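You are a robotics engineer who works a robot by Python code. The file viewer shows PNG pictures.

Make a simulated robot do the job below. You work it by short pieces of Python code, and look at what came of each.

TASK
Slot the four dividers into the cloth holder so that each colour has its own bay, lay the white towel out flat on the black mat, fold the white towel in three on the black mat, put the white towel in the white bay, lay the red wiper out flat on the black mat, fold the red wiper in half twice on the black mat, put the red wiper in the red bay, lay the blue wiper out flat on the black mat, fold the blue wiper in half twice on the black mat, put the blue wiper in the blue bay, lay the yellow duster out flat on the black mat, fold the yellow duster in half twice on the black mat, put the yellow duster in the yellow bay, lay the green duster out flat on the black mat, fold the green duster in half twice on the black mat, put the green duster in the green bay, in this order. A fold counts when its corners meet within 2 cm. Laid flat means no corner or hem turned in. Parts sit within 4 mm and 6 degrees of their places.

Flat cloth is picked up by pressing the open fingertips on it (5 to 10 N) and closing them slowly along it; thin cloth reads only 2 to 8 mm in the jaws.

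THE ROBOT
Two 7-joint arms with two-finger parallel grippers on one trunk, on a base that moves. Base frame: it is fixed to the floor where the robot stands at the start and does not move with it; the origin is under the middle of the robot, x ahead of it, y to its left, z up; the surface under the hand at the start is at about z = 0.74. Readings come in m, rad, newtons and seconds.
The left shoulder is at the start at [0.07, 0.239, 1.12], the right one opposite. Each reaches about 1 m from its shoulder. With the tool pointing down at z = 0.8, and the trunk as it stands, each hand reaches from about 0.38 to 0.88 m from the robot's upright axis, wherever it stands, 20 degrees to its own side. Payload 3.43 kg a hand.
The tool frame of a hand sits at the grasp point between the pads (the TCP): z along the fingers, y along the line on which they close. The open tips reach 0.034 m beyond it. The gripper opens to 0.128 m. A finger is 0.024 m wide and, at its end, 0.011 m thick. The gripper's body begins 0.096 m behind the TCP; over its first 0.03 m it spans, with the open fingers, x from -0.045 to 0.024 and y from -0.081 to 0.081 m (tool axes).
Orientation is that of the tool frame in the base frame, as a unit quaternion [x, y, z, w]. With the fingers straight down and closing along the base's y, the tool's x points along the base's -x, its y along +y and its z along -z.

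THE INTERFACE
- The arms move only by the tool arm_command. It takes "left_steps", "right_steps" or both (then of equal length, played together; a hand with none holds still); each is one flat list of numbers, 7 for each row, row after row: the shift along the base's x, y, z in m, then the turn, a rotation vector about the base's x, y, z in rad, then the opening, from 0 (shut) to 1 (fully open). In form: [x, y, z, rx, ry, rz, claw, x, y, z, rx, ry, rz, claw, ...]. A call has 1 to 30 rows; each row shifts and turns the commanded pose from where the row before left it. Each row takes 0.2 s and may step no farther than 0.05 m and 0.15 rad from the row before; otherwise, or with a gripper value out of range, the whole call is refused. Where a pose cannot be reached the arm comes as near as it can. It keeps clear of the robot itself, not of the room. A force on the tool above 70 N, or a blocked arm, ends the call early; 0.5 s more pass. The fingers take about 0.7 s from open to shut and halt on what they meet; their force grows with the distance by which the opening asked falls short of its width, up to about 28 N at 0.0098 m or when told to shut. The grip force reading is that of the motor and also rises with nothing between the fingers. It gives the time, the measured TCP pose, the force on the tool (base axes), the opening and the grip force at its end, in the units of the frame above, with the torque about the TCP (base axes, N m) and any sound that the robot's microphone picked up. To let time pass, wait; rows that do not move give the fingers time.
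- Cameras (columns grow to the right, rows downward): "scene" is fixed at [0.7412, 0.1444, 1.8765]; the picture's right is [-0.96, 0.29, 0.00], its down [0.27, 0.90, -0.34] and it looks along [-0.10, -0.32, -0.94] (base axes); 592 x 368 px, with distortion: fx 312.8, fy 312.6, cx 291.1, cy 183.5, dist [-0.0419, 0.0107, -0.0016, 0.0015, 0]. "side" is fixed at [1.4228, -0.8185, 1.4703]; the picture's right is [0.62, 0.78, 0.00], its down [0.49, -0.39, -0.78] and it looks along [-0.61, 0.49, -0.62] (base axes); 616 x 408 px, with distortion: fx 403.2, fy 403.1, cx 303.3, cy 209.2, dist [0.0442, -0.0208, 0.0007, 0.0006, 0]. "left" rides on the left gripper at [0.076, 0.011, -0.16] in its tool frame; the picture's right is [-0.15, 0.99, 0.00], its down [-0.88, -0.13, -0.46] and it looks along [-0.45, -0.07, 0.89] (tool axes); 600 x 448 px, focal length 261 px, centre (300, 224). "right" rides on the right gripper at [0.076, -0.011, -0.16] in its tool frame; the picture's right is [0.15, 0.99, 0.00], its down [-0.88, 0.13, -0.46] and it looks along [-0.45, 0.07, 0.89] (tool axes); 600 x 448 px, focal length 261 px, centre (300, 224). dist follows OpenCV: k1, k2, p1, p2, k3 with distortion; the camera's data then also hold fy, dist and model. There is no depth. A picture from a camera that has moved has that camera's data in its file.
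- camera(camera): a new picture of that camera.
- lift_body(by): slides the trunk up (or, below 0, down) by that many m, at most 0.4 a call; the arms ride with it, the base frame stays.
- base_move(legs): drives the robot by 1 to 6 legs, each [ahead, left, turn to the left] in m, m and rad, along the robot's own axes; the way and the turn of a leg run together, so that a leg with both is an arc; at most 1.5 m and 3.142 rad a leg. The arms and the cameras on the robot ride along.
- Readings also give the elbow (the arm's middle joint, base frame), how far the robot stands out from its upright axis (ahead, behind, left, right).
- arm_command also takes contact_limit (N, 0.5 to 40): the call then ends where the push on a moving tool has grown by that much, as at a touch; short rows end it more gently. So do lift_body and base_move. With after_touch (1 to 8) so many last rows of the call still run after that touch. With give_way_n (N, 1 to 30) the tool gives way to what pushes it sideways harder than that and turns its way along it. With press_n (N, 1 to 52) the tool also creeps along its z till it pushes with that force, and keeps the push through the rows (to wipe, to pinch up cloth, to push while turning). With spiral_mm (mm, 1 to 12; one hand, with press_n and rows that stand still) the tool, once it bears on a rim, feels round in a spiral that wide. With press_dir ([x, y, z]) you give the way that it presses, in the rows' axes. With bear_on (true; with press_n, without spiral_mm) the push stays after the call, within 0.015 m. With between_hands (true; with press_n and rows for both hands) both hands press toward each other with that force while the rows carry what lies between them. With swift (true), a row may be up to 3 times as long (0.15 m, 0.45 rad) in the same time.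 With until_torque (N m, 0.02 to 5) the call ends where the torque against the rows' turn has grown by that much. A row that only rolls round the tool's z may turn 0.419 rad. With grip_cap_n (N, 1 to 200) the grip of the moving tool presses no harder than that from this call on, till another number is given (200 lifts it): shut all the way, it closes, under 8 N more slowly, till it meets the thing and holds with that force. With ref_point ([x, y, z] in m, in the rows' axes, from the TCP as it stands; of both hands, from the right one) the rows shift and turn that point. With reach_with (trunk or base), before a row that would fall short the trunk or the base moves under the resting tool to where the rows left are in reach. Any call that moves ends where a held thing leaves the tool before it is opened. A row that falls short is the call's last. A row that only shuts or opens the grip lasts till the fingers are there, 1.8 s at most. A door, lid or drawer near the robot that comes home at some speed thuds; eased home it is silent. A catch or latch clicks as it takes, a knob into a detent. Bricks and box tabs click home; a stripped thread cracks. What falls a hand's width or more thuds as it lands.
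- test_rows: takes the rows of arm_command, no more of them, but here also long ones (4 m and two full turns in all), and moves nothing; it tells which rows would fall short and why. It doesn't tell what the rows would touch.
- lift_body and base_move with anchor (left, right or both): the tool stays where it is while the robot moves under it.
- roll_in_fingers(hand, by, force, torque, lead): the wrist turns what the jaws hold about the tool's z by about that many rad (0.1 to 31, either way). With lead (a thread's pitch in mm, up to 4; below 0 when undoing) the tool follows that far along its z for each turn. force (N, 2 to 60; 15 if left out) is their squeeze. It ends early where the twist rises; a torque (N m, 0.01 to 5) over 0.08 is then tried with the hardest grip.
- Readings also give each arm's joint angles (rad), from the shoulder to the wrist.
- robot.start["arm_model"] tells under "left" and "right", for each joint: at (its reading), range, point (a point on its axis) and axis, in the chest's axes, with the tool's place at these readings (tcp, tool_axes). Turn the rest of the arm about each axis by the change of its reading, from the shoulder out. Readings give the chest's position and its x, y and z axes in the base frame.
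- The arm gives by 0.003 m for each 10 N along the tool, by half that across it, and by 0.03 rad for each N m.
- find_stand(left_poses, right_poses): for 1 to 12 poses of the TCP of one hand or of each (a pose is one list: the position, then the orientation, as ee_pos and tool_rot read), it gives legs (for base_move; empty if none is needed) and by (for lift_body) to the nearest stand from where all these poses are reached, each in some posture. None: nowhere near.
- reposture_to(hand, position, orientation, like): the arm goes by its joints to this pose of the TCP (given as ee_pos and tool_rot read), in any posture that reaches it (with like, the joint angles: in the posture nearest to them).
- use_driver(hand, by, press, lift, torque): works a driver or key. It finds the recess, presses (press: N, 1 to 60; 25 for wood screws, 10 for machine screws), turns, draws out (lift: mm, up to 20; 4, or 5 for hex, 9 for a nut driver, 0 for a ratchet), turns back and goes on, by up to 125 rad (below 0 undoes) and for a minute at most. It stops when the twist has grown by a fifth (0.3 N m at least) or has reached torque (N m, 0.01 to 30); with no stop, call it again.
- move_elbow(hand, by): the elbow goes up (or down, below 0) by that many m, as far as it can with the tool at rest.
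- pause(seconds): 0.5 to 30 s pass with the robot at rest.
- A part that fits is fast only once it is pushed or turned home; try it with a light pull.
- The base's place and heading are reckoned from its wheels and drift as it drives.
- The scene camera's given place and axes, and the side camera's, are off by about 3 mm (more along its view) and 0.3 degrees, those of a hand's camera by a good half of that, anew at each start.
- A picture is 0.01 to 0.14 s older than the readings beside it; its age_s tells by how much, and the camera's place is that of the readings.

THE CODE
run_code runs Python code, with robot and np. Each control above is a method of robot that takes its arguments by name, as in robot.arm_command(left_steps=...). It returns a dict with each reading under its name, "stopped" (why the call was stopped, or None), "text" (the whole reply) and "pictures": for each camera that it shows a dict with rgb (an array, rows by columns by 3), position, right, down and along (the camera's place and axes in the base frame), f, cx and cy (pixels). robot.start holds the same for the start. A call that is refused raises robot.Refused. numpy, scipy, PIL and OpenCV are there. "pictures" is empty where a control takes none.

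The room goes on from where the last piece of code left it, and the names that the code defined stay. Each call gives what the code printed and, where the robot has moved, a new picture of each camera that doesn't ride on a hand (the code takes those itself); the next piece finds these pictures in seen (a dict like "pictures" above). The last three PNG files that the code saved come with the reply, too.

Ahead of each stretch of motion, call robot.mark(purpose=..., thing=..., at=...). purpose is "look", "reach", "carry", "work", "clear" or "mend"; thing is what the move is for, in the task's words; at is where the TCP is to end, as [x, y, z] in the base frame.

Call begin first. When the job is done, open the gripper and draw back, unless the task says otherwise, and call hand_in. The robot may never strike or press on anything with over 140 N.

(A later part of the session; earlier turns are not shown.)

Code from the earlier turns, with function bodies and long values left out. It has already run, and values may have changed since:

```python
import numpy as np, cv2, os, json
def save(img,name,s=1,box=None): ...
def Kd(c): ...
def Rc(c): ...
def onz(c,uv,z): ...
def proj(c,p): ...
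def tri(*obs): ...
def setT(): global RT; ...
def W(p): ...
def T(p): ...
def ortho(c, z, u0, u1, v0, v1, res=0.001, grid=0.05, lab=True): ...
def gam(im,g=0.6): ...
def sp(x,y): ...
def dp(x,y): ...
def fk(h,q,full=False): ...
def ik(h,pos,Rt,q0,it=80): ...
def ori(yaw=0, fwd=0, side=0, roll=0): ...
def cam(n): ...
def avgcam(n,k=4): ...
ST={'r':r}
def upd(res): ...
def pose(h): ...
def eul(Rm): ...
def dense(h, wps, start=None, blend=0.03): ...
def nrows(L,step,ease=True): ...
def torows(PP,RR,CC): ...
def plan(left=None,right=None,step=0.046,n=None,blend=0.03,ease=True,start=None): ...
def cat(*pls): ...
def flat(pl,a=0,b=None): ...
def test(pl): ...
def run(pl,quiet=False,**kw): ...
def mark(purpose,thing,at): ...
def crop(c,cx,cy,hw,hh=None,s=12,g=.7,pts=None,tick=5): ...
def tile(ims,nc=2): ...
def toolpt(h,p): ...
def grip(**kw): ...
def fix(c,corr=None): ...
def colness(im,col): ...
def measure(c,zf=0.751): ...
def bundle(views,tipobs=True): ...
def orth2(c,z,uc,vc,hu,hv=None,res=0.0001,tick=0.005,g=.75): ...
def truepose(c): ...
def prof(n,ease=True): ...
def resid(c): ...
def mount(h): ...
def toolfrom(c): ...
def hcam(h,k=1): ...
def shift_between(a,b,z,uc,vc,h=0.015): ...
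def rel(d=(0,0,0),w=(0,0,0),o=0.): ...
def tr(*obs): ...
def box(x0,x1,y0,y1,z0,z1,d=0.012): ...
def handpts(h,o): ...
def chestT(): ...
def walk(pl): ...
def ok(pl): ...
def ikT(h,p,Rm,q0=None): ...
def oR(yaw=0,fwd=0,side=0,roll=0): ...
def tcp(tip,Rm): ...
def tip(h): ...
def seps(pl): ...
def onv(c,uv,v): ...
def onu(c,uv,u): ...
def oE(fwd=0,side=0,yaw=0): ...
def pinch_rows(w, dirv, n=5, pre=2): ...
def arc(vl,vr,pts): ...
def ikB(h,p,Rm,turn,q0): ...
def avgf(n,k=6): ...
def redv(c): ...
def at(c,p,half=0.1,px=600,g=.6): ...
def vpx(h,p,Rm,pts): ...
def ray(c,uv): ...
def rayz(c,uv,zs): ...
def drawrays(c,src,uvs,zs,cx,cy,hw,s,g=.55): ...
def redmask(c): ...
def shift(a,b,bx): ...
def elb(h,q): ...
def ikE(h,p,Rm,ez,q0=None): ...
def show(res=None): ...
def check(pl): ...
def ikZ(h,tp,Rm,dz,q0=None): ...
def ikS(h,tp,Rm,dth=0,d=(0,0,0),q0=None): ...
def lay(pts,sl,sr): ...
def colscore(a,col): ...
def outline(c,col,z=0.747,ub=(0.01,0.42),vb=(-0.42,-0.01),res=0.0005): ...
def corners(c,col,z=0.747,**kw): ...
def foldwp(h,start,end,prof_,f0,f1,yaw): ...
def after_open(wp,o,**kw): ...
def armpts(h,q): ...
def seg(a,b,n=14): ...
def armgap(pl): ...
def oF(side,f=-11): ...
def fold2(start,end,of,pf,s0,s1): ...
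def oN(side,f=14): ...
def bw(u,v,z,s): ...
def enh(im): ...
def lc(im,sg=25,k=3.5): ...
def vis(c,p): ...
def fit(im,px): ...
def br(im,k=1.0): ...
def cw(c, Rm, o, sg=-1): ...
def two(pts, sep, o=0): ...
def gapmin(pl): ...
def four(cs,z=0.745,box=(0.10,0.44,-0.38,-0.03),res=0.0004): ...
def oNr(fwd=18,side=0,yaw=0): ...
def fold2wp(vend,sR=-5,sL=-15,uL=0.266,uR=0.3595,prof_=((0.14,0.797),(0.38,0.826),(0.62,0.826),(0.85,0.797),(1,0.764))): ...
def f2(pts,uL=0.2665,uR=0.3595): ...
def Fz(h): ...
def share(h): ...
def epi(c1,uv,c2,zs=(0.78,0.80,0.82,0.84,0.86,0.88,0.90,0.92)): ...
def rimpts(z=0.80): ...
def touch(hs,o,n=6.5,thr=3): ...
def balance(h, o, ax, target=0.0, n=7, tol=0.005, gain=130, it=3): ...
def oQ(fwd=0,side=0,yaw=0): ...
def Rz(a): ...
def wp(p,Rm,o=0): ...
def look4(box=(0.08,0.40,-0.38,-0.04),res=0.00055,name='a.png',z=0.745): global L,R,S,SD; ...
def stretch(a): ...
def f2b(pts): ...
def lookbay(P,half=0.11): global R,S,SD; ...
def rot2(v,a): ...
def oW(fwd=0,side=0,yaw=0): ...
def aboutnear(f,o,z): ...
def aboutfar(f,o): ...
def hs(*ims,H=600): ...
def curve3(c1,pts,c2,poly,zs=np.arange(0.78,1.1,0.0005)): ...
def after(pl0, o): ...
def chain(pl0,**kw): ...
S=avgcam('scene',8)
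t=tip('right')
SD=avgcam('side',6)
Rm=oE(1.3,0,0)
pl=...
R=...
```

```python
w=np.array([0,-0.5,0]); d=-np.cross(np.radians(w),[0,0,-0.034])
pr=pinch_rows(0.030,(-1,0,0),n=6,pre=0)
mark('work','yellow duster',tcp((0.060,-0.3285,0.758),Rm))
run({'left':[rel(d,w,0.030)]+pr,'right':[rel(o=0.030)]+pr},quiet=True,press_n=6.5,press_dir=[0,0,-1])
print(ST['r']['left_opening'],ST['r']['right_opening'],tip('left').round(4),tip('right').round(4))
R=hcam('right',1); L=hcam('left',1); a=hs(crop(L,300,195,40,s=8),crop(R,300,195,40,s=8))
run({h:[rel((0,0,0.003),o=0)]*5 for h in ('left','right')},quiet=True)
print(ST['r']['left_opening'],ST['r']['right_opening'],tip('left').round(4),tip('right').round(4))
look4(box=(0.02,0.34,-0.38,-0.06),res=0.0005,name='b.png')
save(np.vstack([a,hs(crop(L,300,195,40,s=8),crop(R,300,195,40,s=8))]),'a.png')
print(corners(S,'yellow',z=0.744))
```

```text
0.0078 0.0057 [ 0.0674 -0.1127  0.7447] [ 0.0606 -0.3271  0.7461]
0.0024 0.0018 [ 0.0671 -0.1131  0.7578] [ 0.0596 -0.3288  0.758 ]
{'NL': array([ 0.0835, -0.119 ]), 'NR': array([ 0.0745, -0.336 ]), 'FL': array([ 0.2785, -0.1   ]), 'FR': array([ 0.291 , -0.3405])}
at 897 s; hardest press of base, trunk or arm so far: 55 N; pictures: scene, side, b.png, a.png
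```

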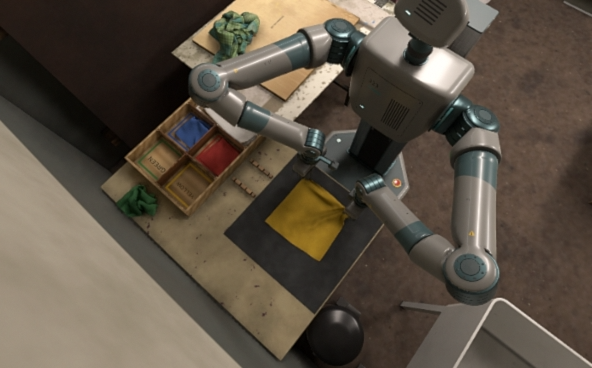

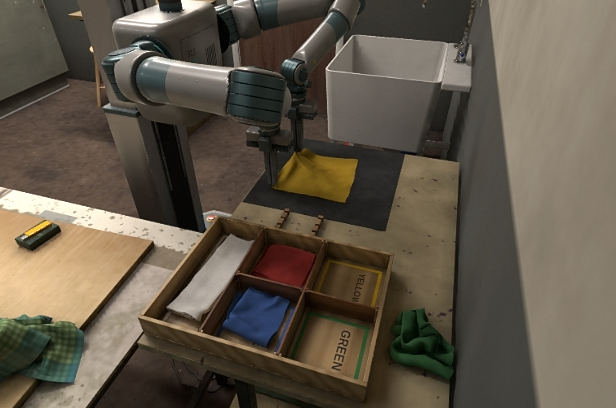

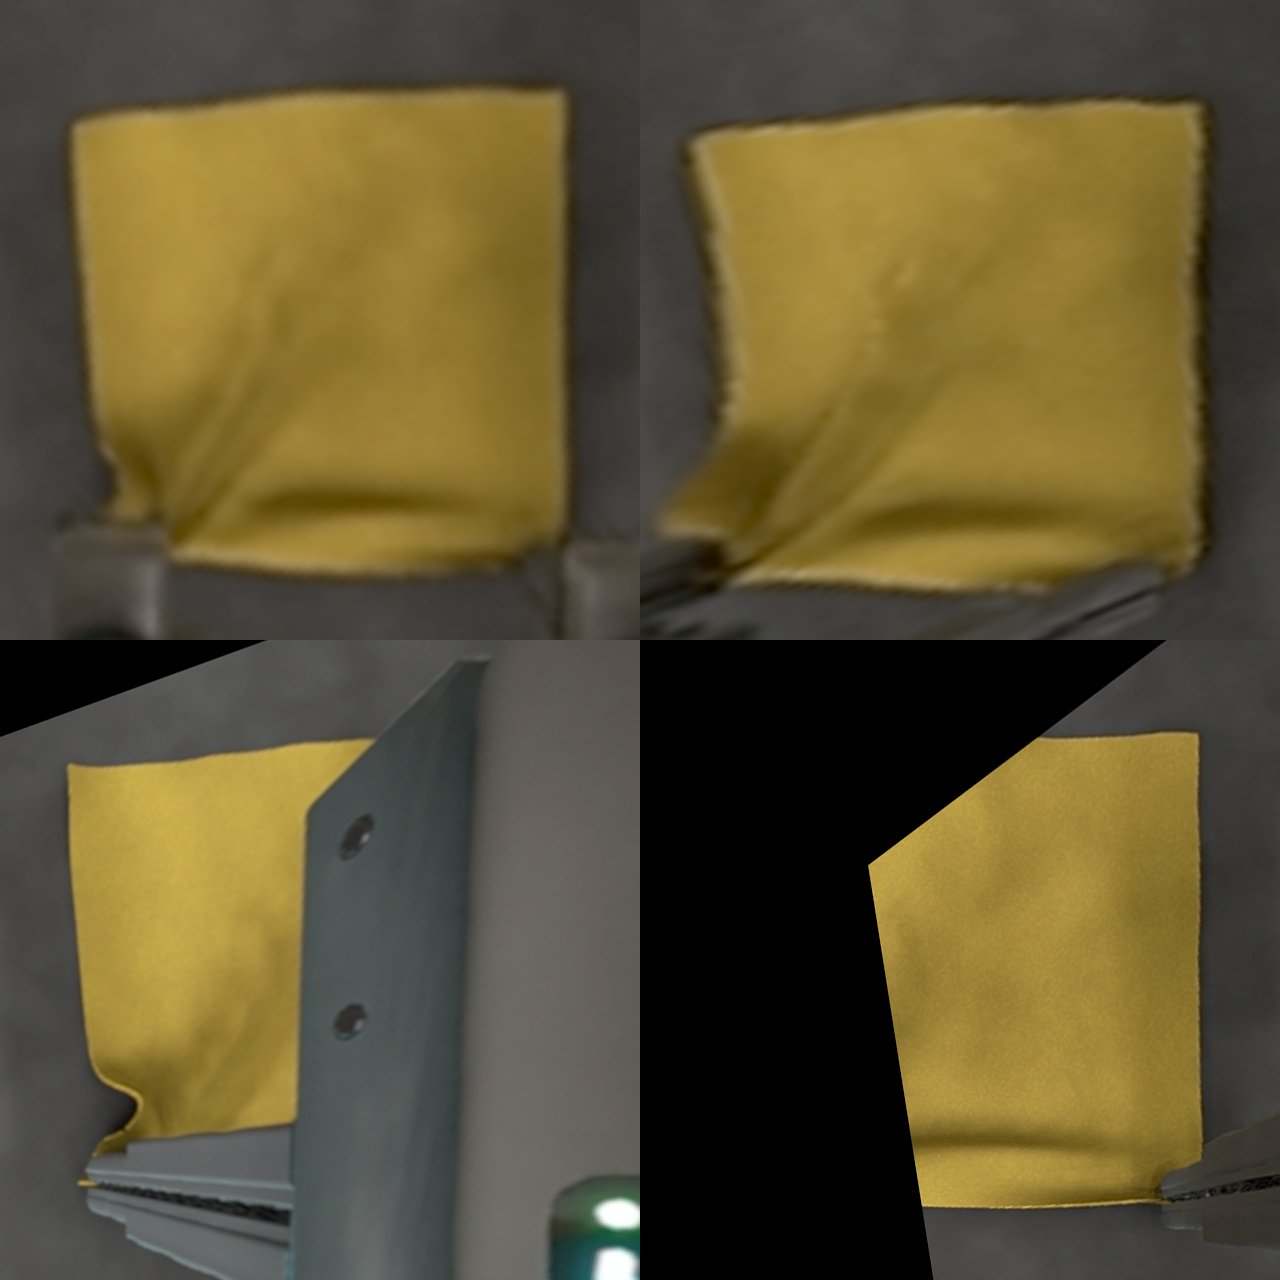

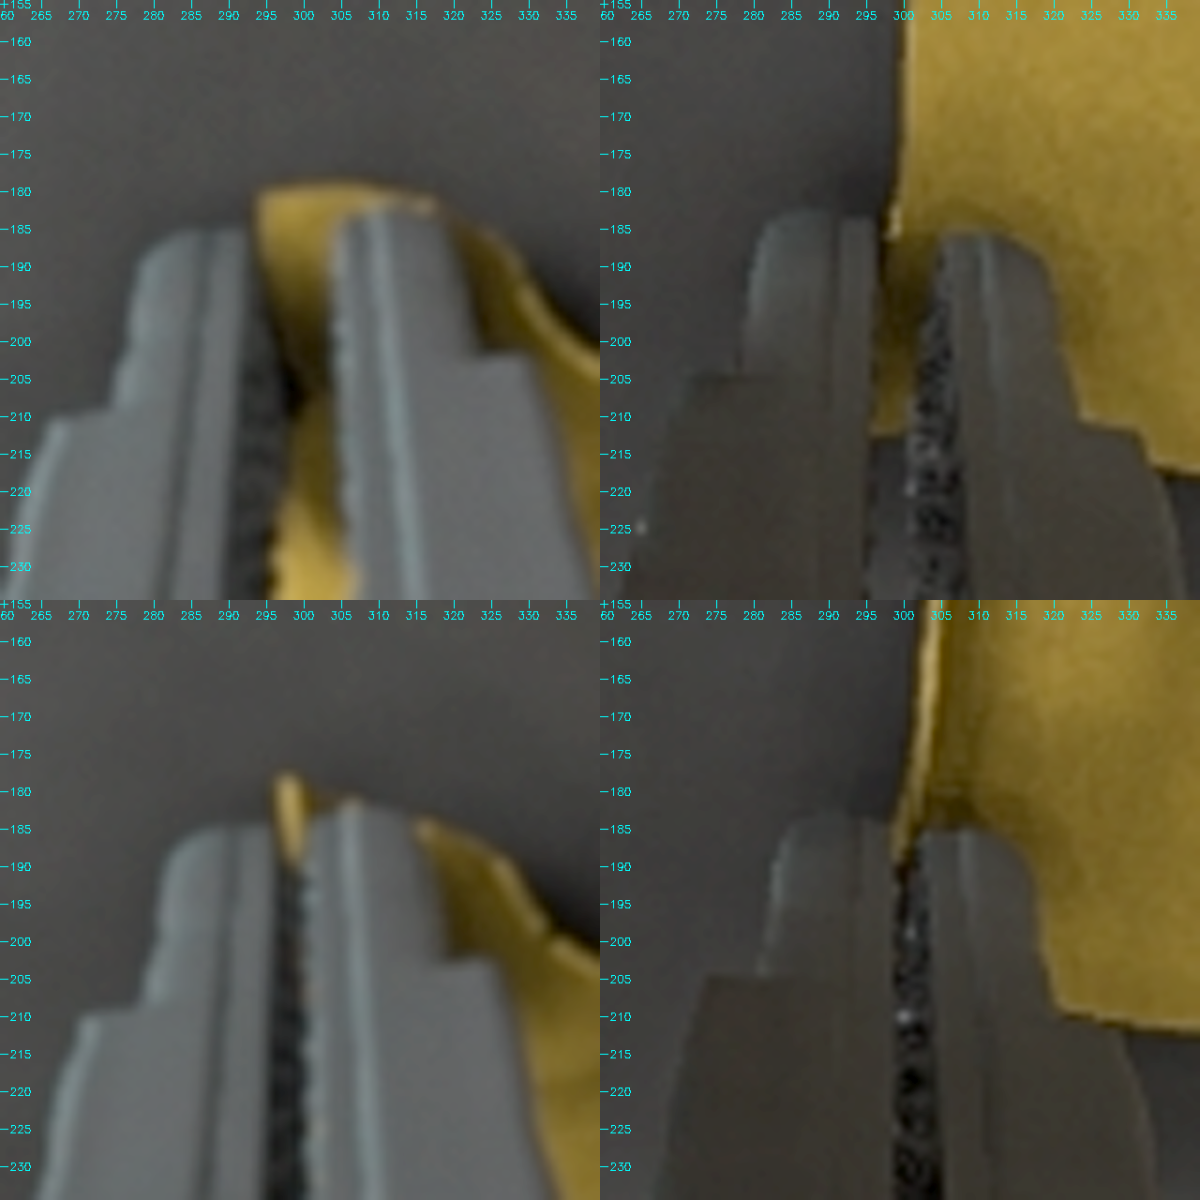

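```python
wl=[wp((0.070,-0.1125,0.792),oE(-1)),wp((0.105,-0.1125,0.803),oE(-4)),wp((0.165,-0.1125,0.803),oE(-9)),wp((0.205,-0.1125,0.797),oE(-14))]
wr=[wp((0.072,-0.329,0.788),oE(-1)),wp((0.113,-0.329,0.801),oE(-4)),wp((0.180,-0.329,0.801),oE(-9)),wp((0.222,-0.329,0.795),oE(-14))]
pl=plan(left=wl,right=wr,step=0.02,blend=0.015)
print(len(pl['left']),gapmin(pl),armgap(pl).min(),seps(pl))
if ok(pl):
    mark('work','yellow duster',wl[-1][0])
    run(pl,quiet=True); print(ST['r']['left_opening'],ST['r']['right_opening'],share('left')['F'],share('right')['F'])
    look4(box=(0.06,0.34,-0.38,-0.06),res=0.0005,name='b.png')
    save(hs(gam(L['rgb'][:330,100:500],.7),gam(R['rgb'][:330,100:500],.7),at(SD,(0.2,-0.24,0.76),0.13,900),H=600),'a.png')
```

```text
12 0.06159672436195004 0.217 [0.216 0.216 0.216 0.217 0.217 0.217 0.217 0.217 0.217 0.217 0.217 0.217 0.217]
hands apart (0.062, 12) max u {'left': 0.335, 'right': 0.352} body z {'left': 0.884, 'right': 0.886} finger z {'left': 0.757, 'right': 0.758}
 | left elbow z>=1.19 margin (0.06, 4) q [ 1.84  0.46 -2.09  1.82  1.97 -1.22 -0.4 ] | right elbow z>=1.17 margin (0.08, 4) q [ 1.75  0.42 -1.97  1.73 -1.21  1.31 -0.39]
rows 12 | every row is in reach
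0.0024 0.0018 [ 0.1 -0.6  0.1] [0.9 0.7 0. ]
at 900 s; hardest press of base, trunk or arm so far: 55 N; pictures: scene, side, b.png
```

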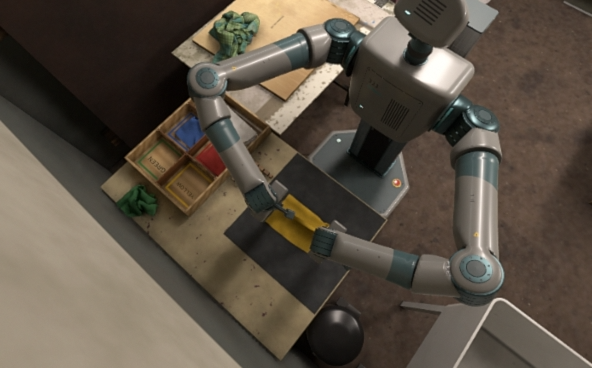

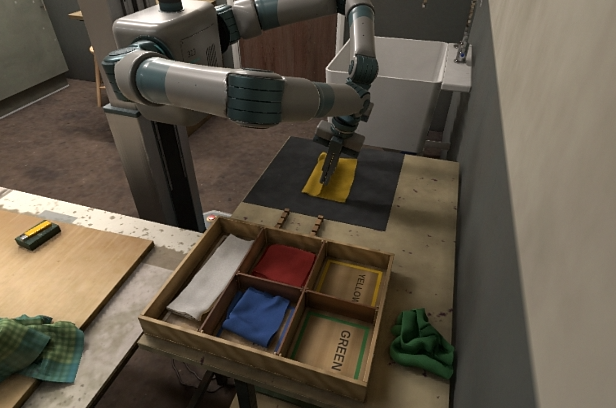

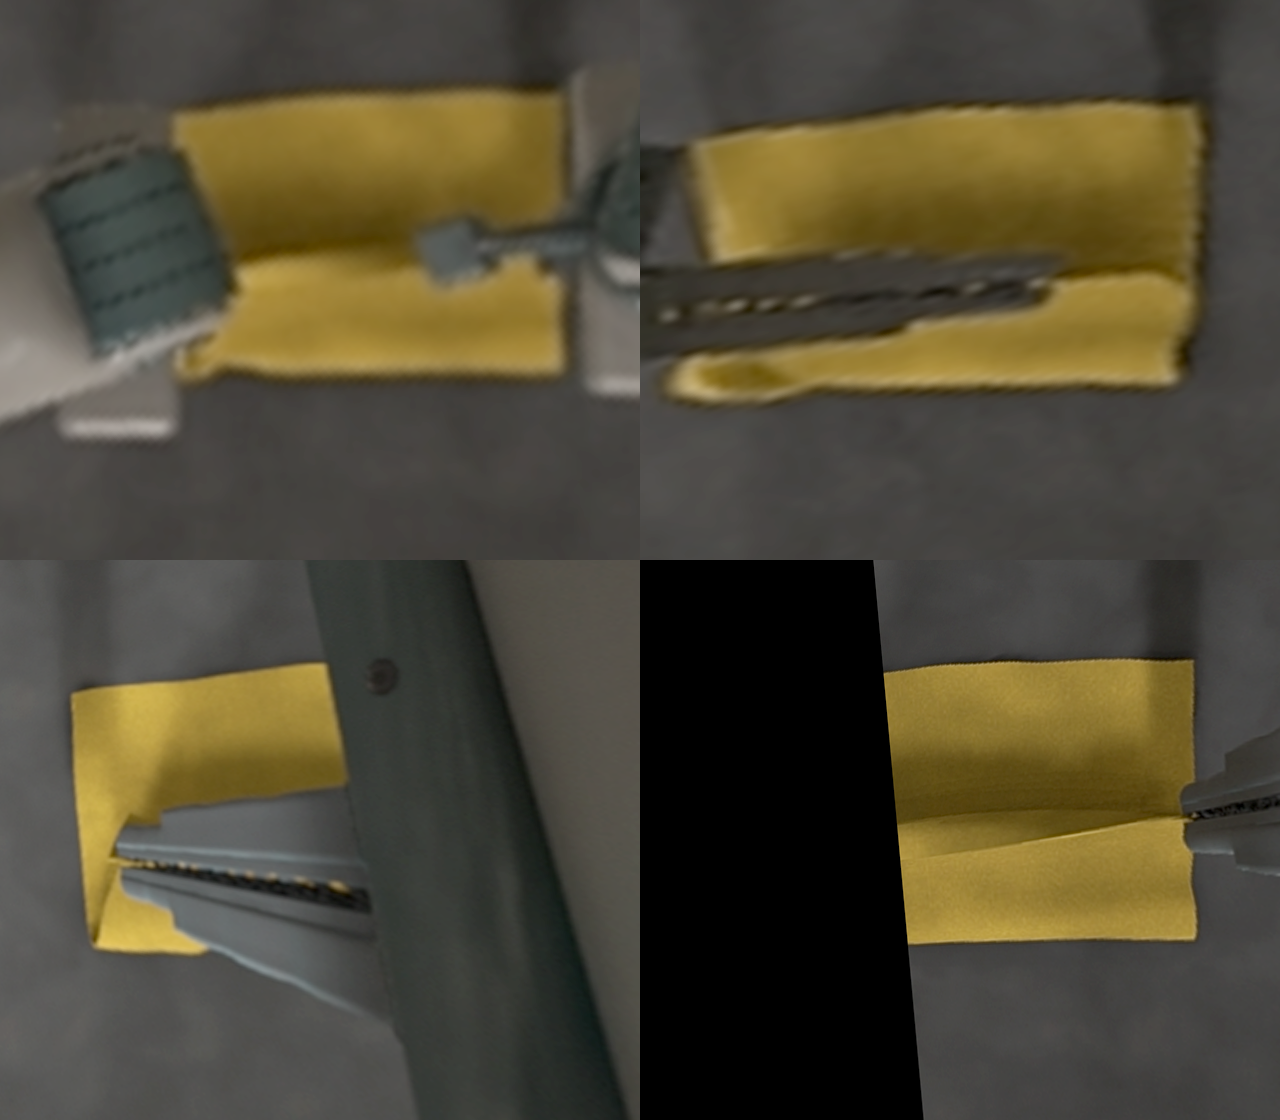

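```python
L=hcam('left',3); R=hcam('right',3); SD=avgcam('side',6)
save(hs(crop(L,280,200,90,s=4),crop(R,290,130,110,s=3),at(SD,(0.19,-0.2,0.76),0.12,900),H=640),'c.png')
print(tip('left'),tip('right'))
```

```text
[ 0.2044 -0.1142  0.797 ] [ 0.2212 -0.3276  0.7958]
at 900 s; hardest press of base, trunk or arm so far: 55 N; pictures: c.png
```

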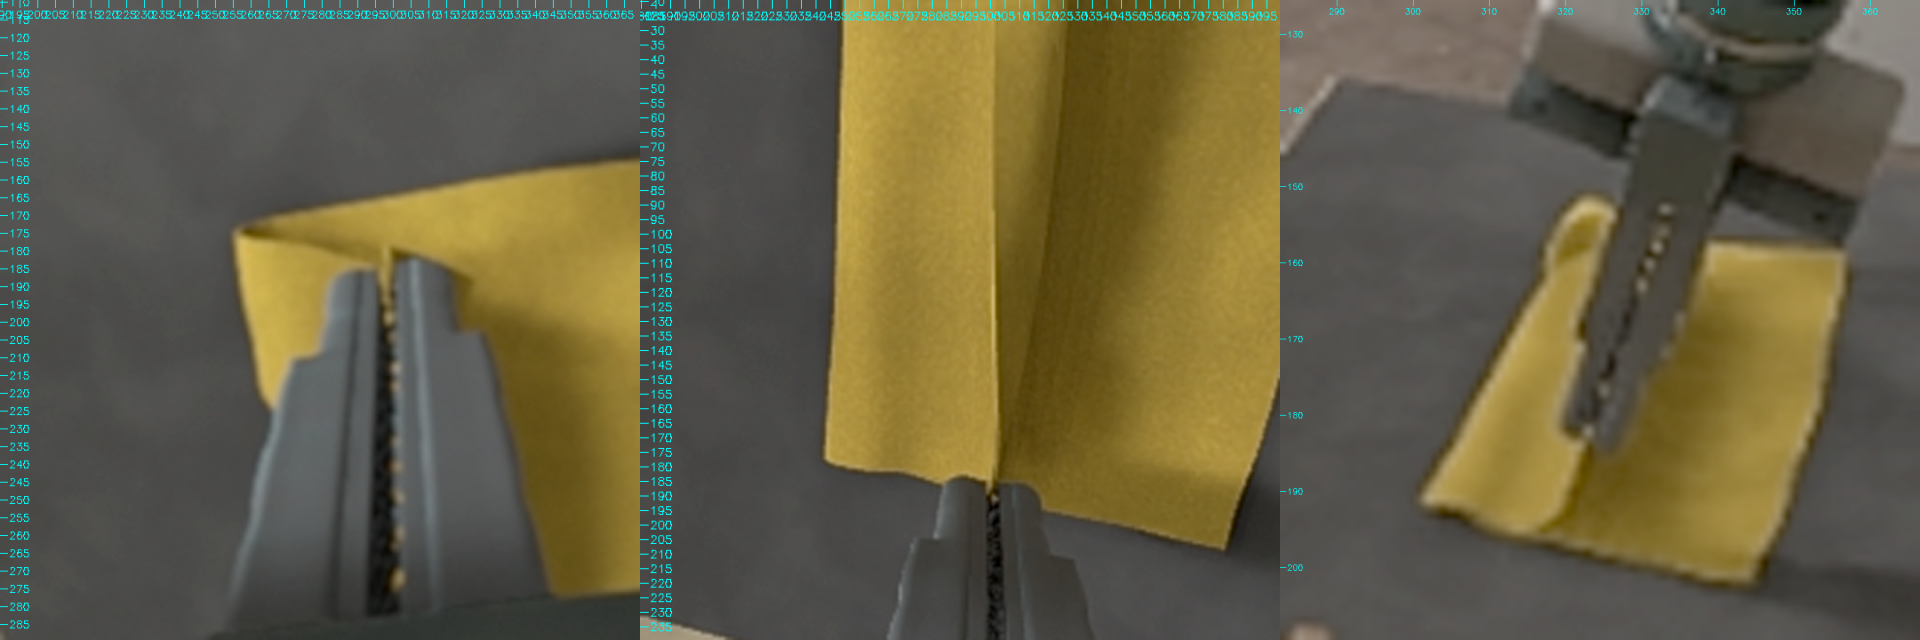

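```python
wl=[wp((0.234,-0.1115,0.783),oE(-19)),wp((0.251,-0.111,0.764),oE(-22))]
wr=[wp((0.253,-0.3275,0.781),oE(-19)),wp((0.271,-0.3268,0.762),oE(-22))]
pl=plan(left=wl,right=wr,step=0.014)
print(len(pl['left']),seps(pl))
if ok(pl):
    mark('work','yellow duster',wl[-1][0])
    run(pl,quiet=True); print(ST['r']['left_opening'],ST['r']['right_opening'],share('left')['F'],share('right')['F'],tip('left'),tip('right'))
    look4(box=(0.12,0.34,-0.38,-0.06),res=0.0005,name='b.png')
    save(hs(crop(L,290,190,70,s=5,tick=10),crop(R,290,170,70,s=5,tick=10),at(SD,(0.22,-0.22,0.76),0.12,900),H=640),'c.png')
```

```text
6 [0.214 0.215 0.215 0.216 0.217 0.217 0.217]
hands apart (0.057, 0) max u {'left': 0.412, 'right': 0.432} body z {'left': 0.853, 'right': 0.851} finger z {'left': 0.758, 'right': 0.756}
 | left elbow z>=1.15 margin (0.5, 3) q [ 1.7   0.39 -2.05  1.49  2.08 -1.37 -0.63] | right elbow z>=1.12 margin (0.55, 6) q [ 1.63  0.32 -1.94  1.36 -1.12  1.45 -0.64]
rows 6 | every row is in reach
0.0024 0.0018 [ 0.6 -3.  -0.4] [-0.6  3.6 -0.2] [ 0.2503 -0.1104  0.7635] [ 0.2707 -0.326   0.7609]
at 901 s; hardest press of base, trunk or arm so far: 55 N; pictures: scene, side, b.png, c.png
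```

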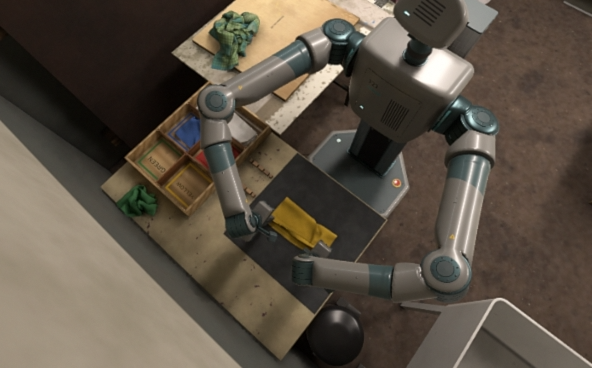

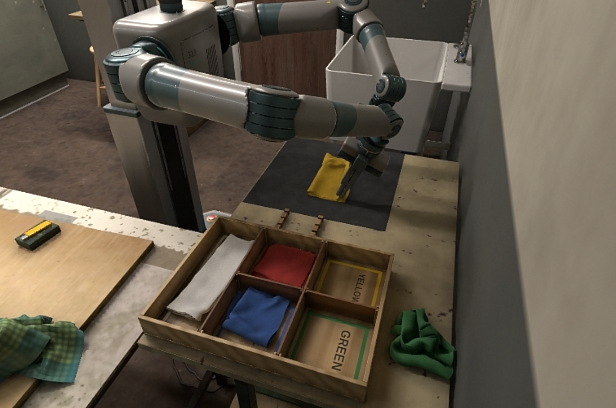

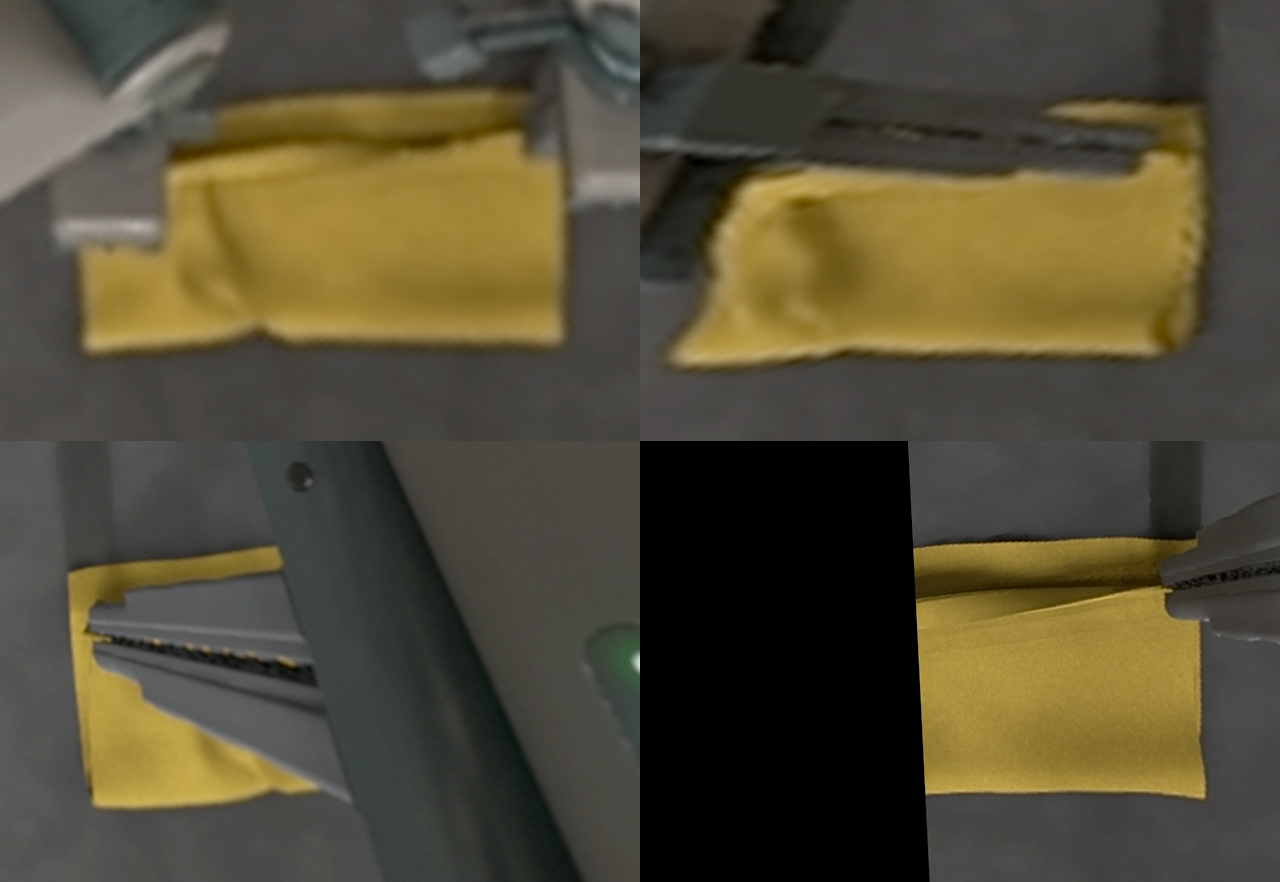

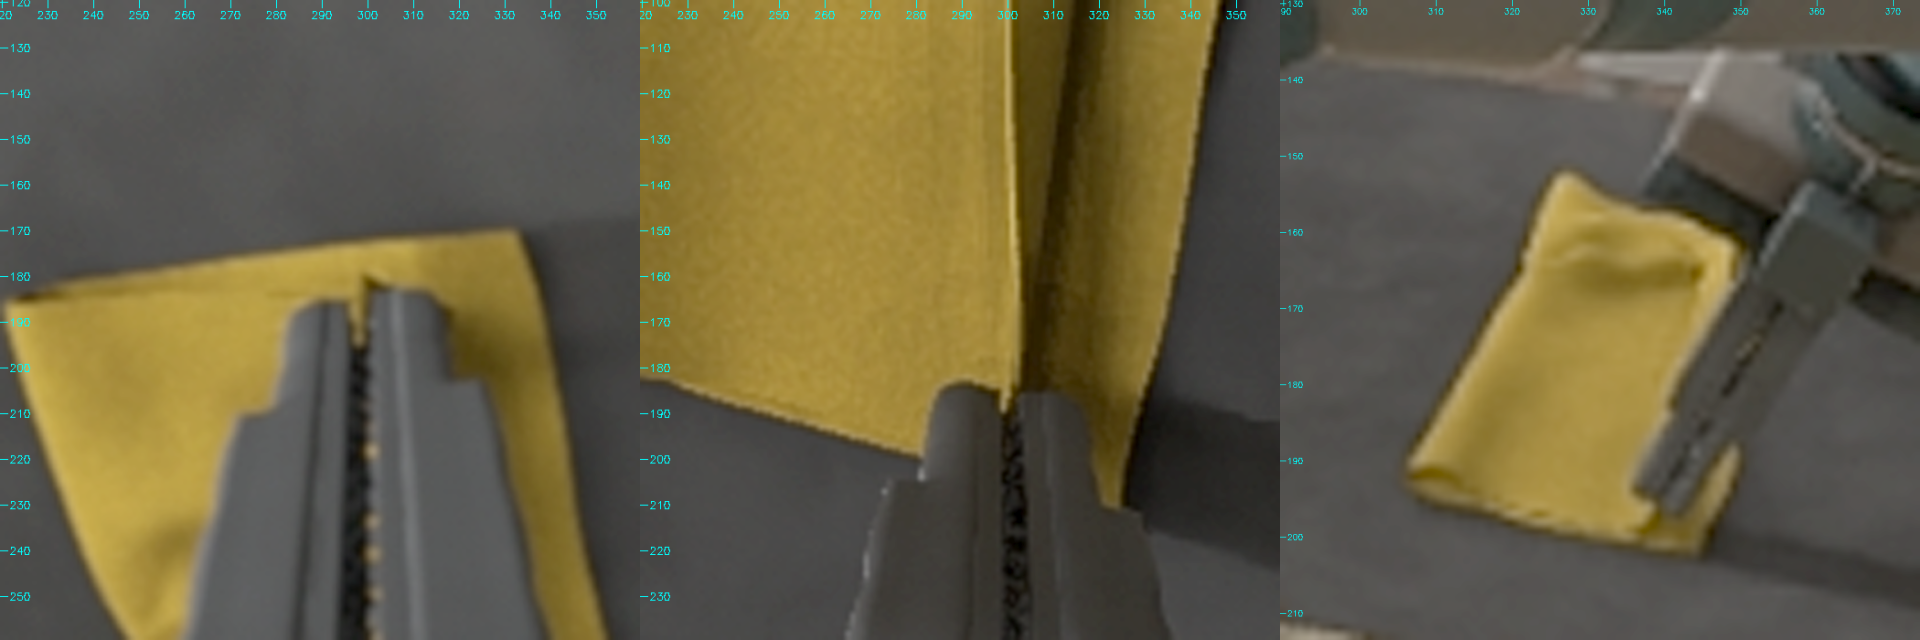

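```python
p0=plan(left=[wp((0.259,-0.1118,0.756),oE(-28))],right=[wp((0.2785,-0.3255,0.7545),oE(-27))],n=3)
mark('work','yellow duster',tcp((0.259,-0.1118,0.756),oE(-28))); run(p0,quiet=True)
print(share('left')['F'],share('right')['F'])
op={h:[rel(o=0.010),rel((0.004,0,0.003),o=0.020),rel((0.004,0,0.003),o=0.024)] for h in ('left','right')}
pl=chain(op,left=[wp((0.279,-0.111,0.772),oE(-24),0.024),wp((0.275,-0.105,0.80),oE(-14),0.026)],right=[wp((0.297,-0.326,0.770),oE(-23),0.024),wp((0.293,-0.328,0.80),oE(-10,0,-12),0.028)],step=0.018,blend=0.008)
print(len(pl['left']),gapmin(pl))
if ok(pl):
    mark('clear','yellow duster',tcp((0.275,-0.105,0.80),oE(-14)))
    run(pl,quiet=True)
    look4(box=(0.12,0.34,-0.38,-0.06),res=0.0005,name='b.png')
    save(hs(crop(L,260,200,90,s=4,tick=10),crop(R,260,150,110,s=3,tick=20),at(SD,(0.22,-0.22,0.76),0.12,900),H=640),'c.png')
```

```text
[ 0.7 -1.3 -0.3] [0.2 2.4 0.8]
12 0.05884023466889714
hands apart (0.059, 4) max u {'left': 0.453, 'right': 0.47} body z {'left': 0.832, 'right': 0.833} finger z {'left': 0.746, 'right': 0.746}
 | right elbow z>=1.10 margin (0.44, 6) q [ 1.75  0.38 -1.97  1.55 -1.21  1.3  -0.32] | left elbow z>=1.12 margin (0.51, 3) q [ 1.8   0.43 -2.06  1.57  2.01 -1.32 -0.58]
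rows 12 | every row is in reach
at 911 s; hardest press of base, trunk or arm so far: 55 N; pictures: scene, side, b.png, c.png
```

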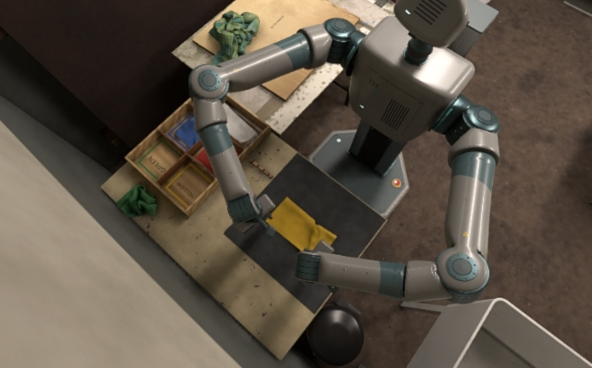

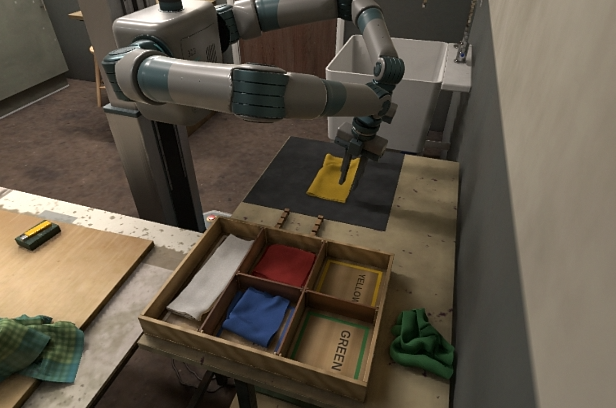

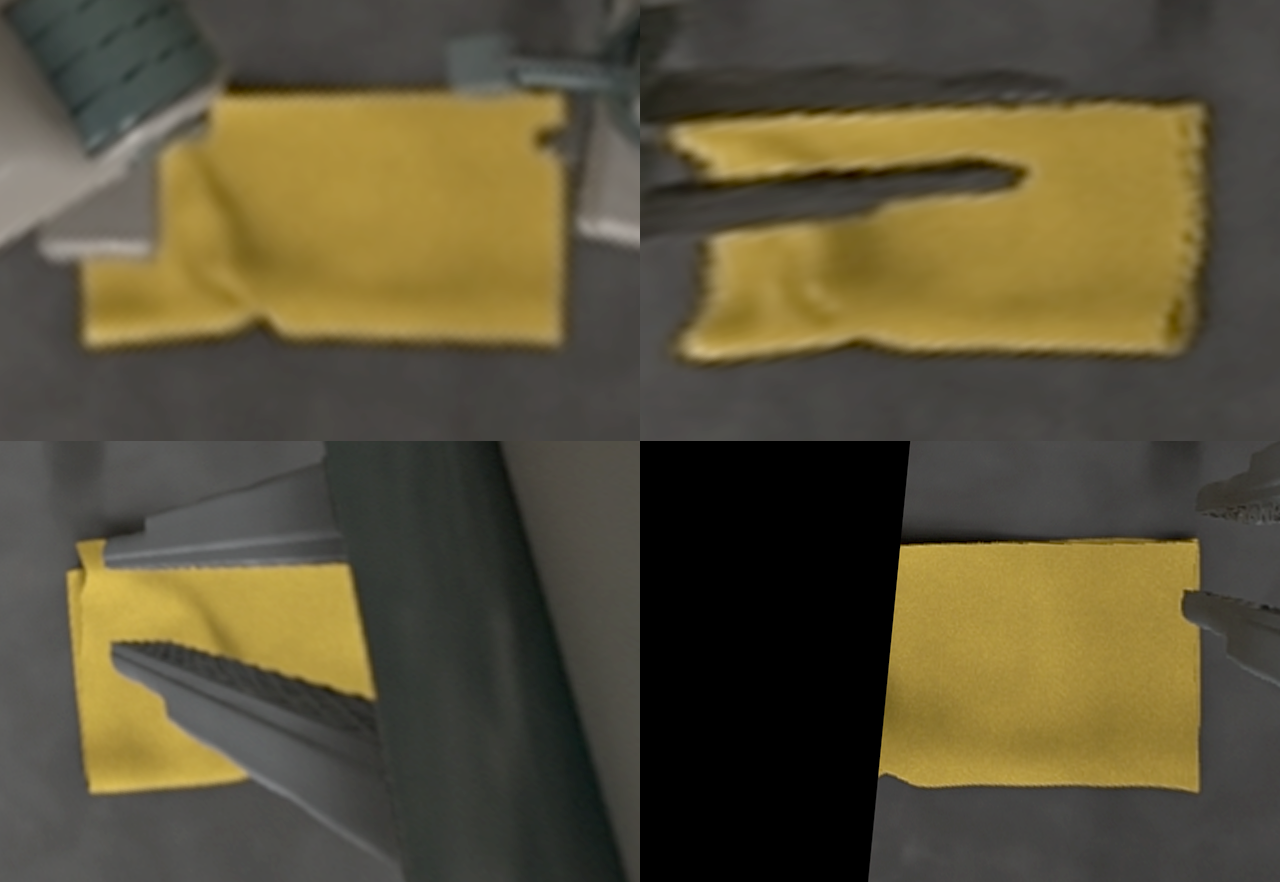

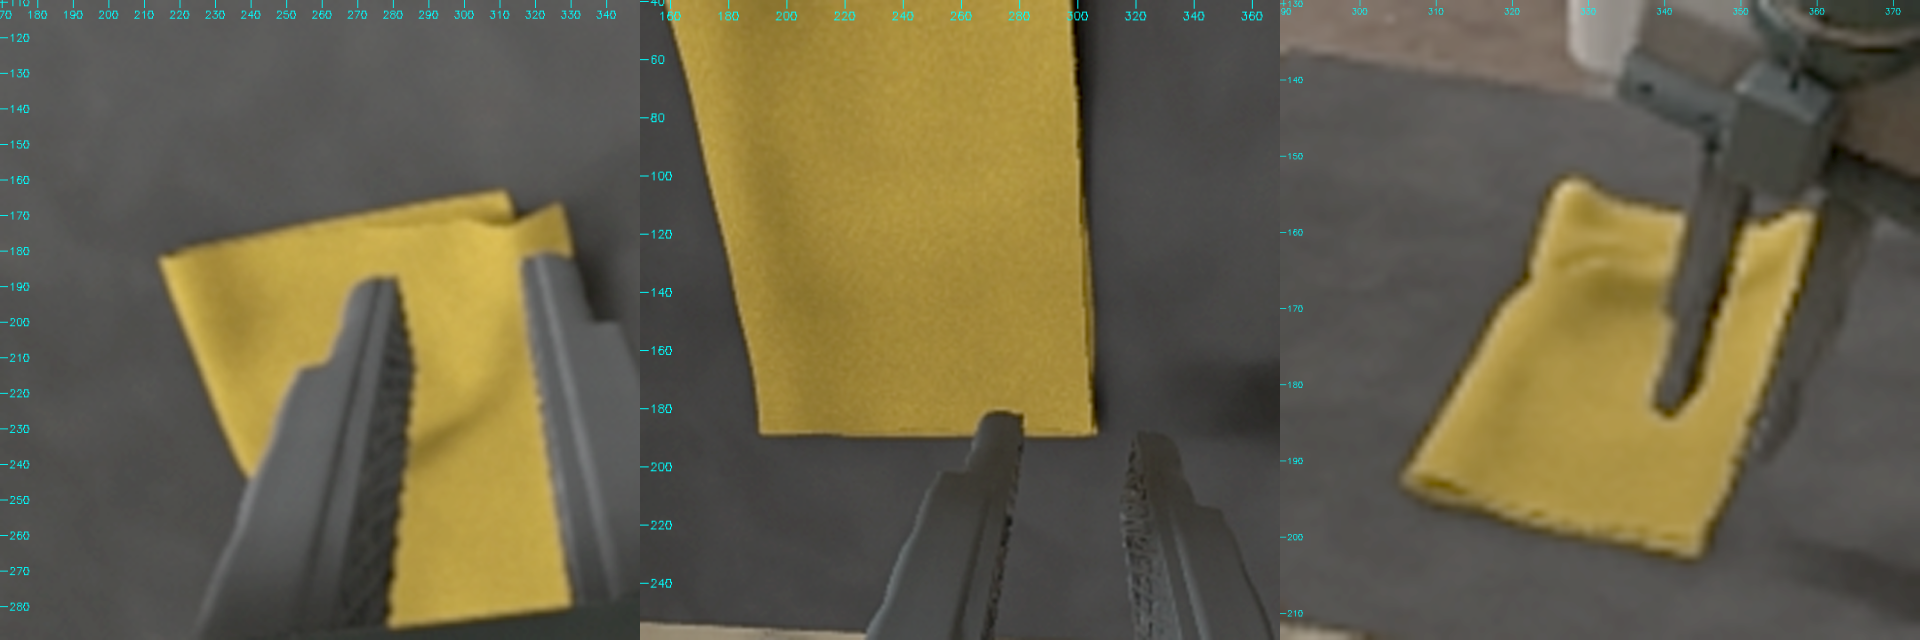

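```python
L=hcam('left',4); R=hcam('right',4); SD=avgcam('side',8); S=avgcam('scene',8)
print('top FL',tr((L,(328,166.5)),(SD,(359.7,157.3))),'bot FL',T(onz(fix(L),(312,163),0.7435)))
print('FR',T(onz(fix(R),(306.5,188.5),0.7435)),'crease R',T(onz(fix(R),(190.5,188.5),0.748)),'crease L',T(onz(fix(L),(214.5,182),0.752)))
save(hs(stretch(crop(L,275,220,75,s=6,tick=10)),stretch(crop(SD,338,172,32,s=14)),H=900),'a.png')
save(stretch(gam(R['rgb'][:260,120:420],.8)),'b.png',3)
```

```text
top FL (array([ 0.2862, -0.095 ,  0.7567]), [6.55, 1.73]) bot FL [ 0.2748 -0.0935  0.7435]
FR [ 0.2909 -0.3389  0.7435] crease R [ 0.1663 -0.338   0.748 ] crease L [ 0.1695 -0.1023  0.752 ]
at 911 s; hardest press of base, trunk or arm so far: 55 N; pictures: a.png, b.png
```

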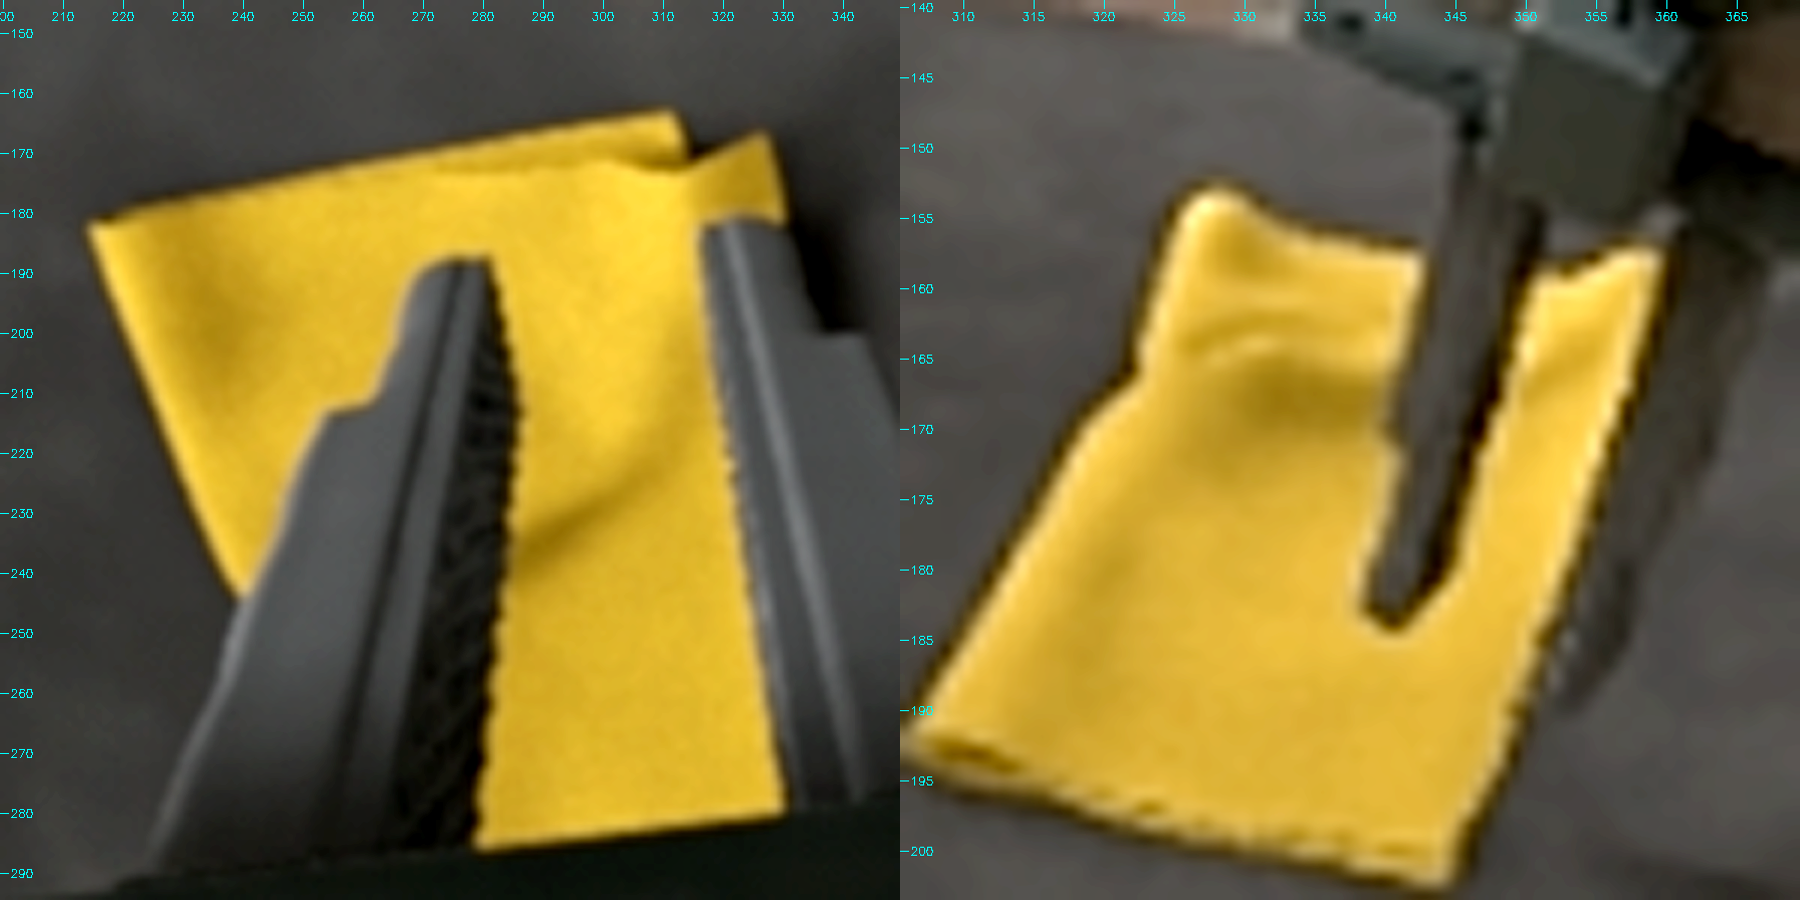

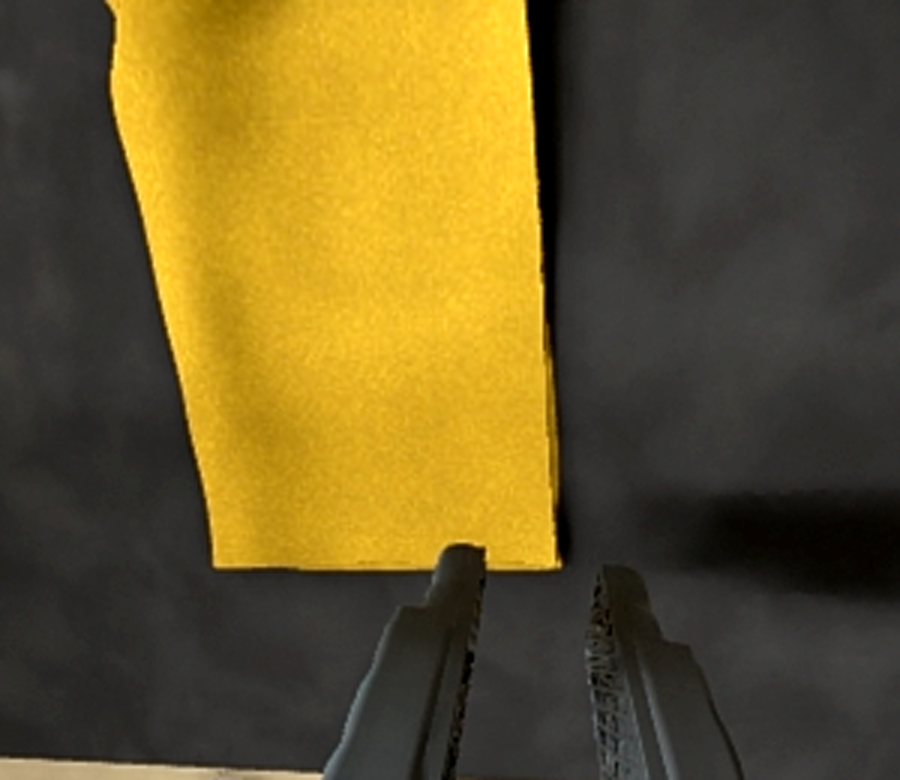

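```python
Rl=oE(0,0,-1)
wl=[wp((0.245,-0.113,0.78),oE(-4),0.026),wp((0.230,-0.118,0.765),Rl,0.026),wp((0.230,-0.118,0.7505),Rl,0.026)]
wr=[wp((0.280,-0.330,0.80),oR(40,-4,0),0.030),wp((0.266,-0.330,0.79),oR(0,0,0.6),0.030)]
pl=plan(left=wl,right=wr,step=0.04,blend=0.01); print(len(pl['left']),gapmin(pl),armgap(pl).min())
if ok(pl) and gapmin(pl)>0.03:
    mark('work','yellow duster',tcp((0.219,-0.114,0.746),Rl))
    run(pl,quiet=True); touch(['left'],0.026,n=3,thr=1.8)
    run({'left':[rel((-0.012/4,0.0045/4,0),(0,0,0.7),0.026)]*4},quiet=True,press_n=3,press_dir=[0,0,-1]); print(share('left'),tip('left').round(4))
    look4(box=(0.12,0.34,-0.38,-0.06),res=0.0005,name='b.png')
    save(hs(stretch(crop(L,300,200,85,s=5,tick=10)),stretch(crop(SD,338,172,32,s=14)),H=850),'a.png')
```

```text
14 0.06261119987568944 0.208
hands apart (0.063, 3) max u {'left': 0.405, 'right': 0.414} body z {'left': 0.88, 'right': 0.915} finger z {'left': 0.75, 'right': 0.79}
 | left elbow z>=1.18 margin (0.4, 3) q [ 1.81  0.45 -2.16  1.94  1.62 -1.05 -0.17] | right elbow z>=1.17 margin (0.39, 3) q [ 1.9   0.37 -2.18  1.81 -1.35  1.03  1.28]
rows 14 | every row is in reach
left {'F': array([1.2, 0. , 2.5]), 'du': np.float64(-0.0157), 'dv': np.float64(0.0085)} [ 0.2302 -0.1166  0.7457]
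{'F': array([ 1.4, -1.2,  2.2]), 'du': np.float64(-0.0116), 'dv': np.float64(0.0004)} [ 0.2195 -0.1125  0.7445]
at 917 s; hardest press of base, trunk or arm so far: 55 N; pictures: scene, side, b.png, a.png
```

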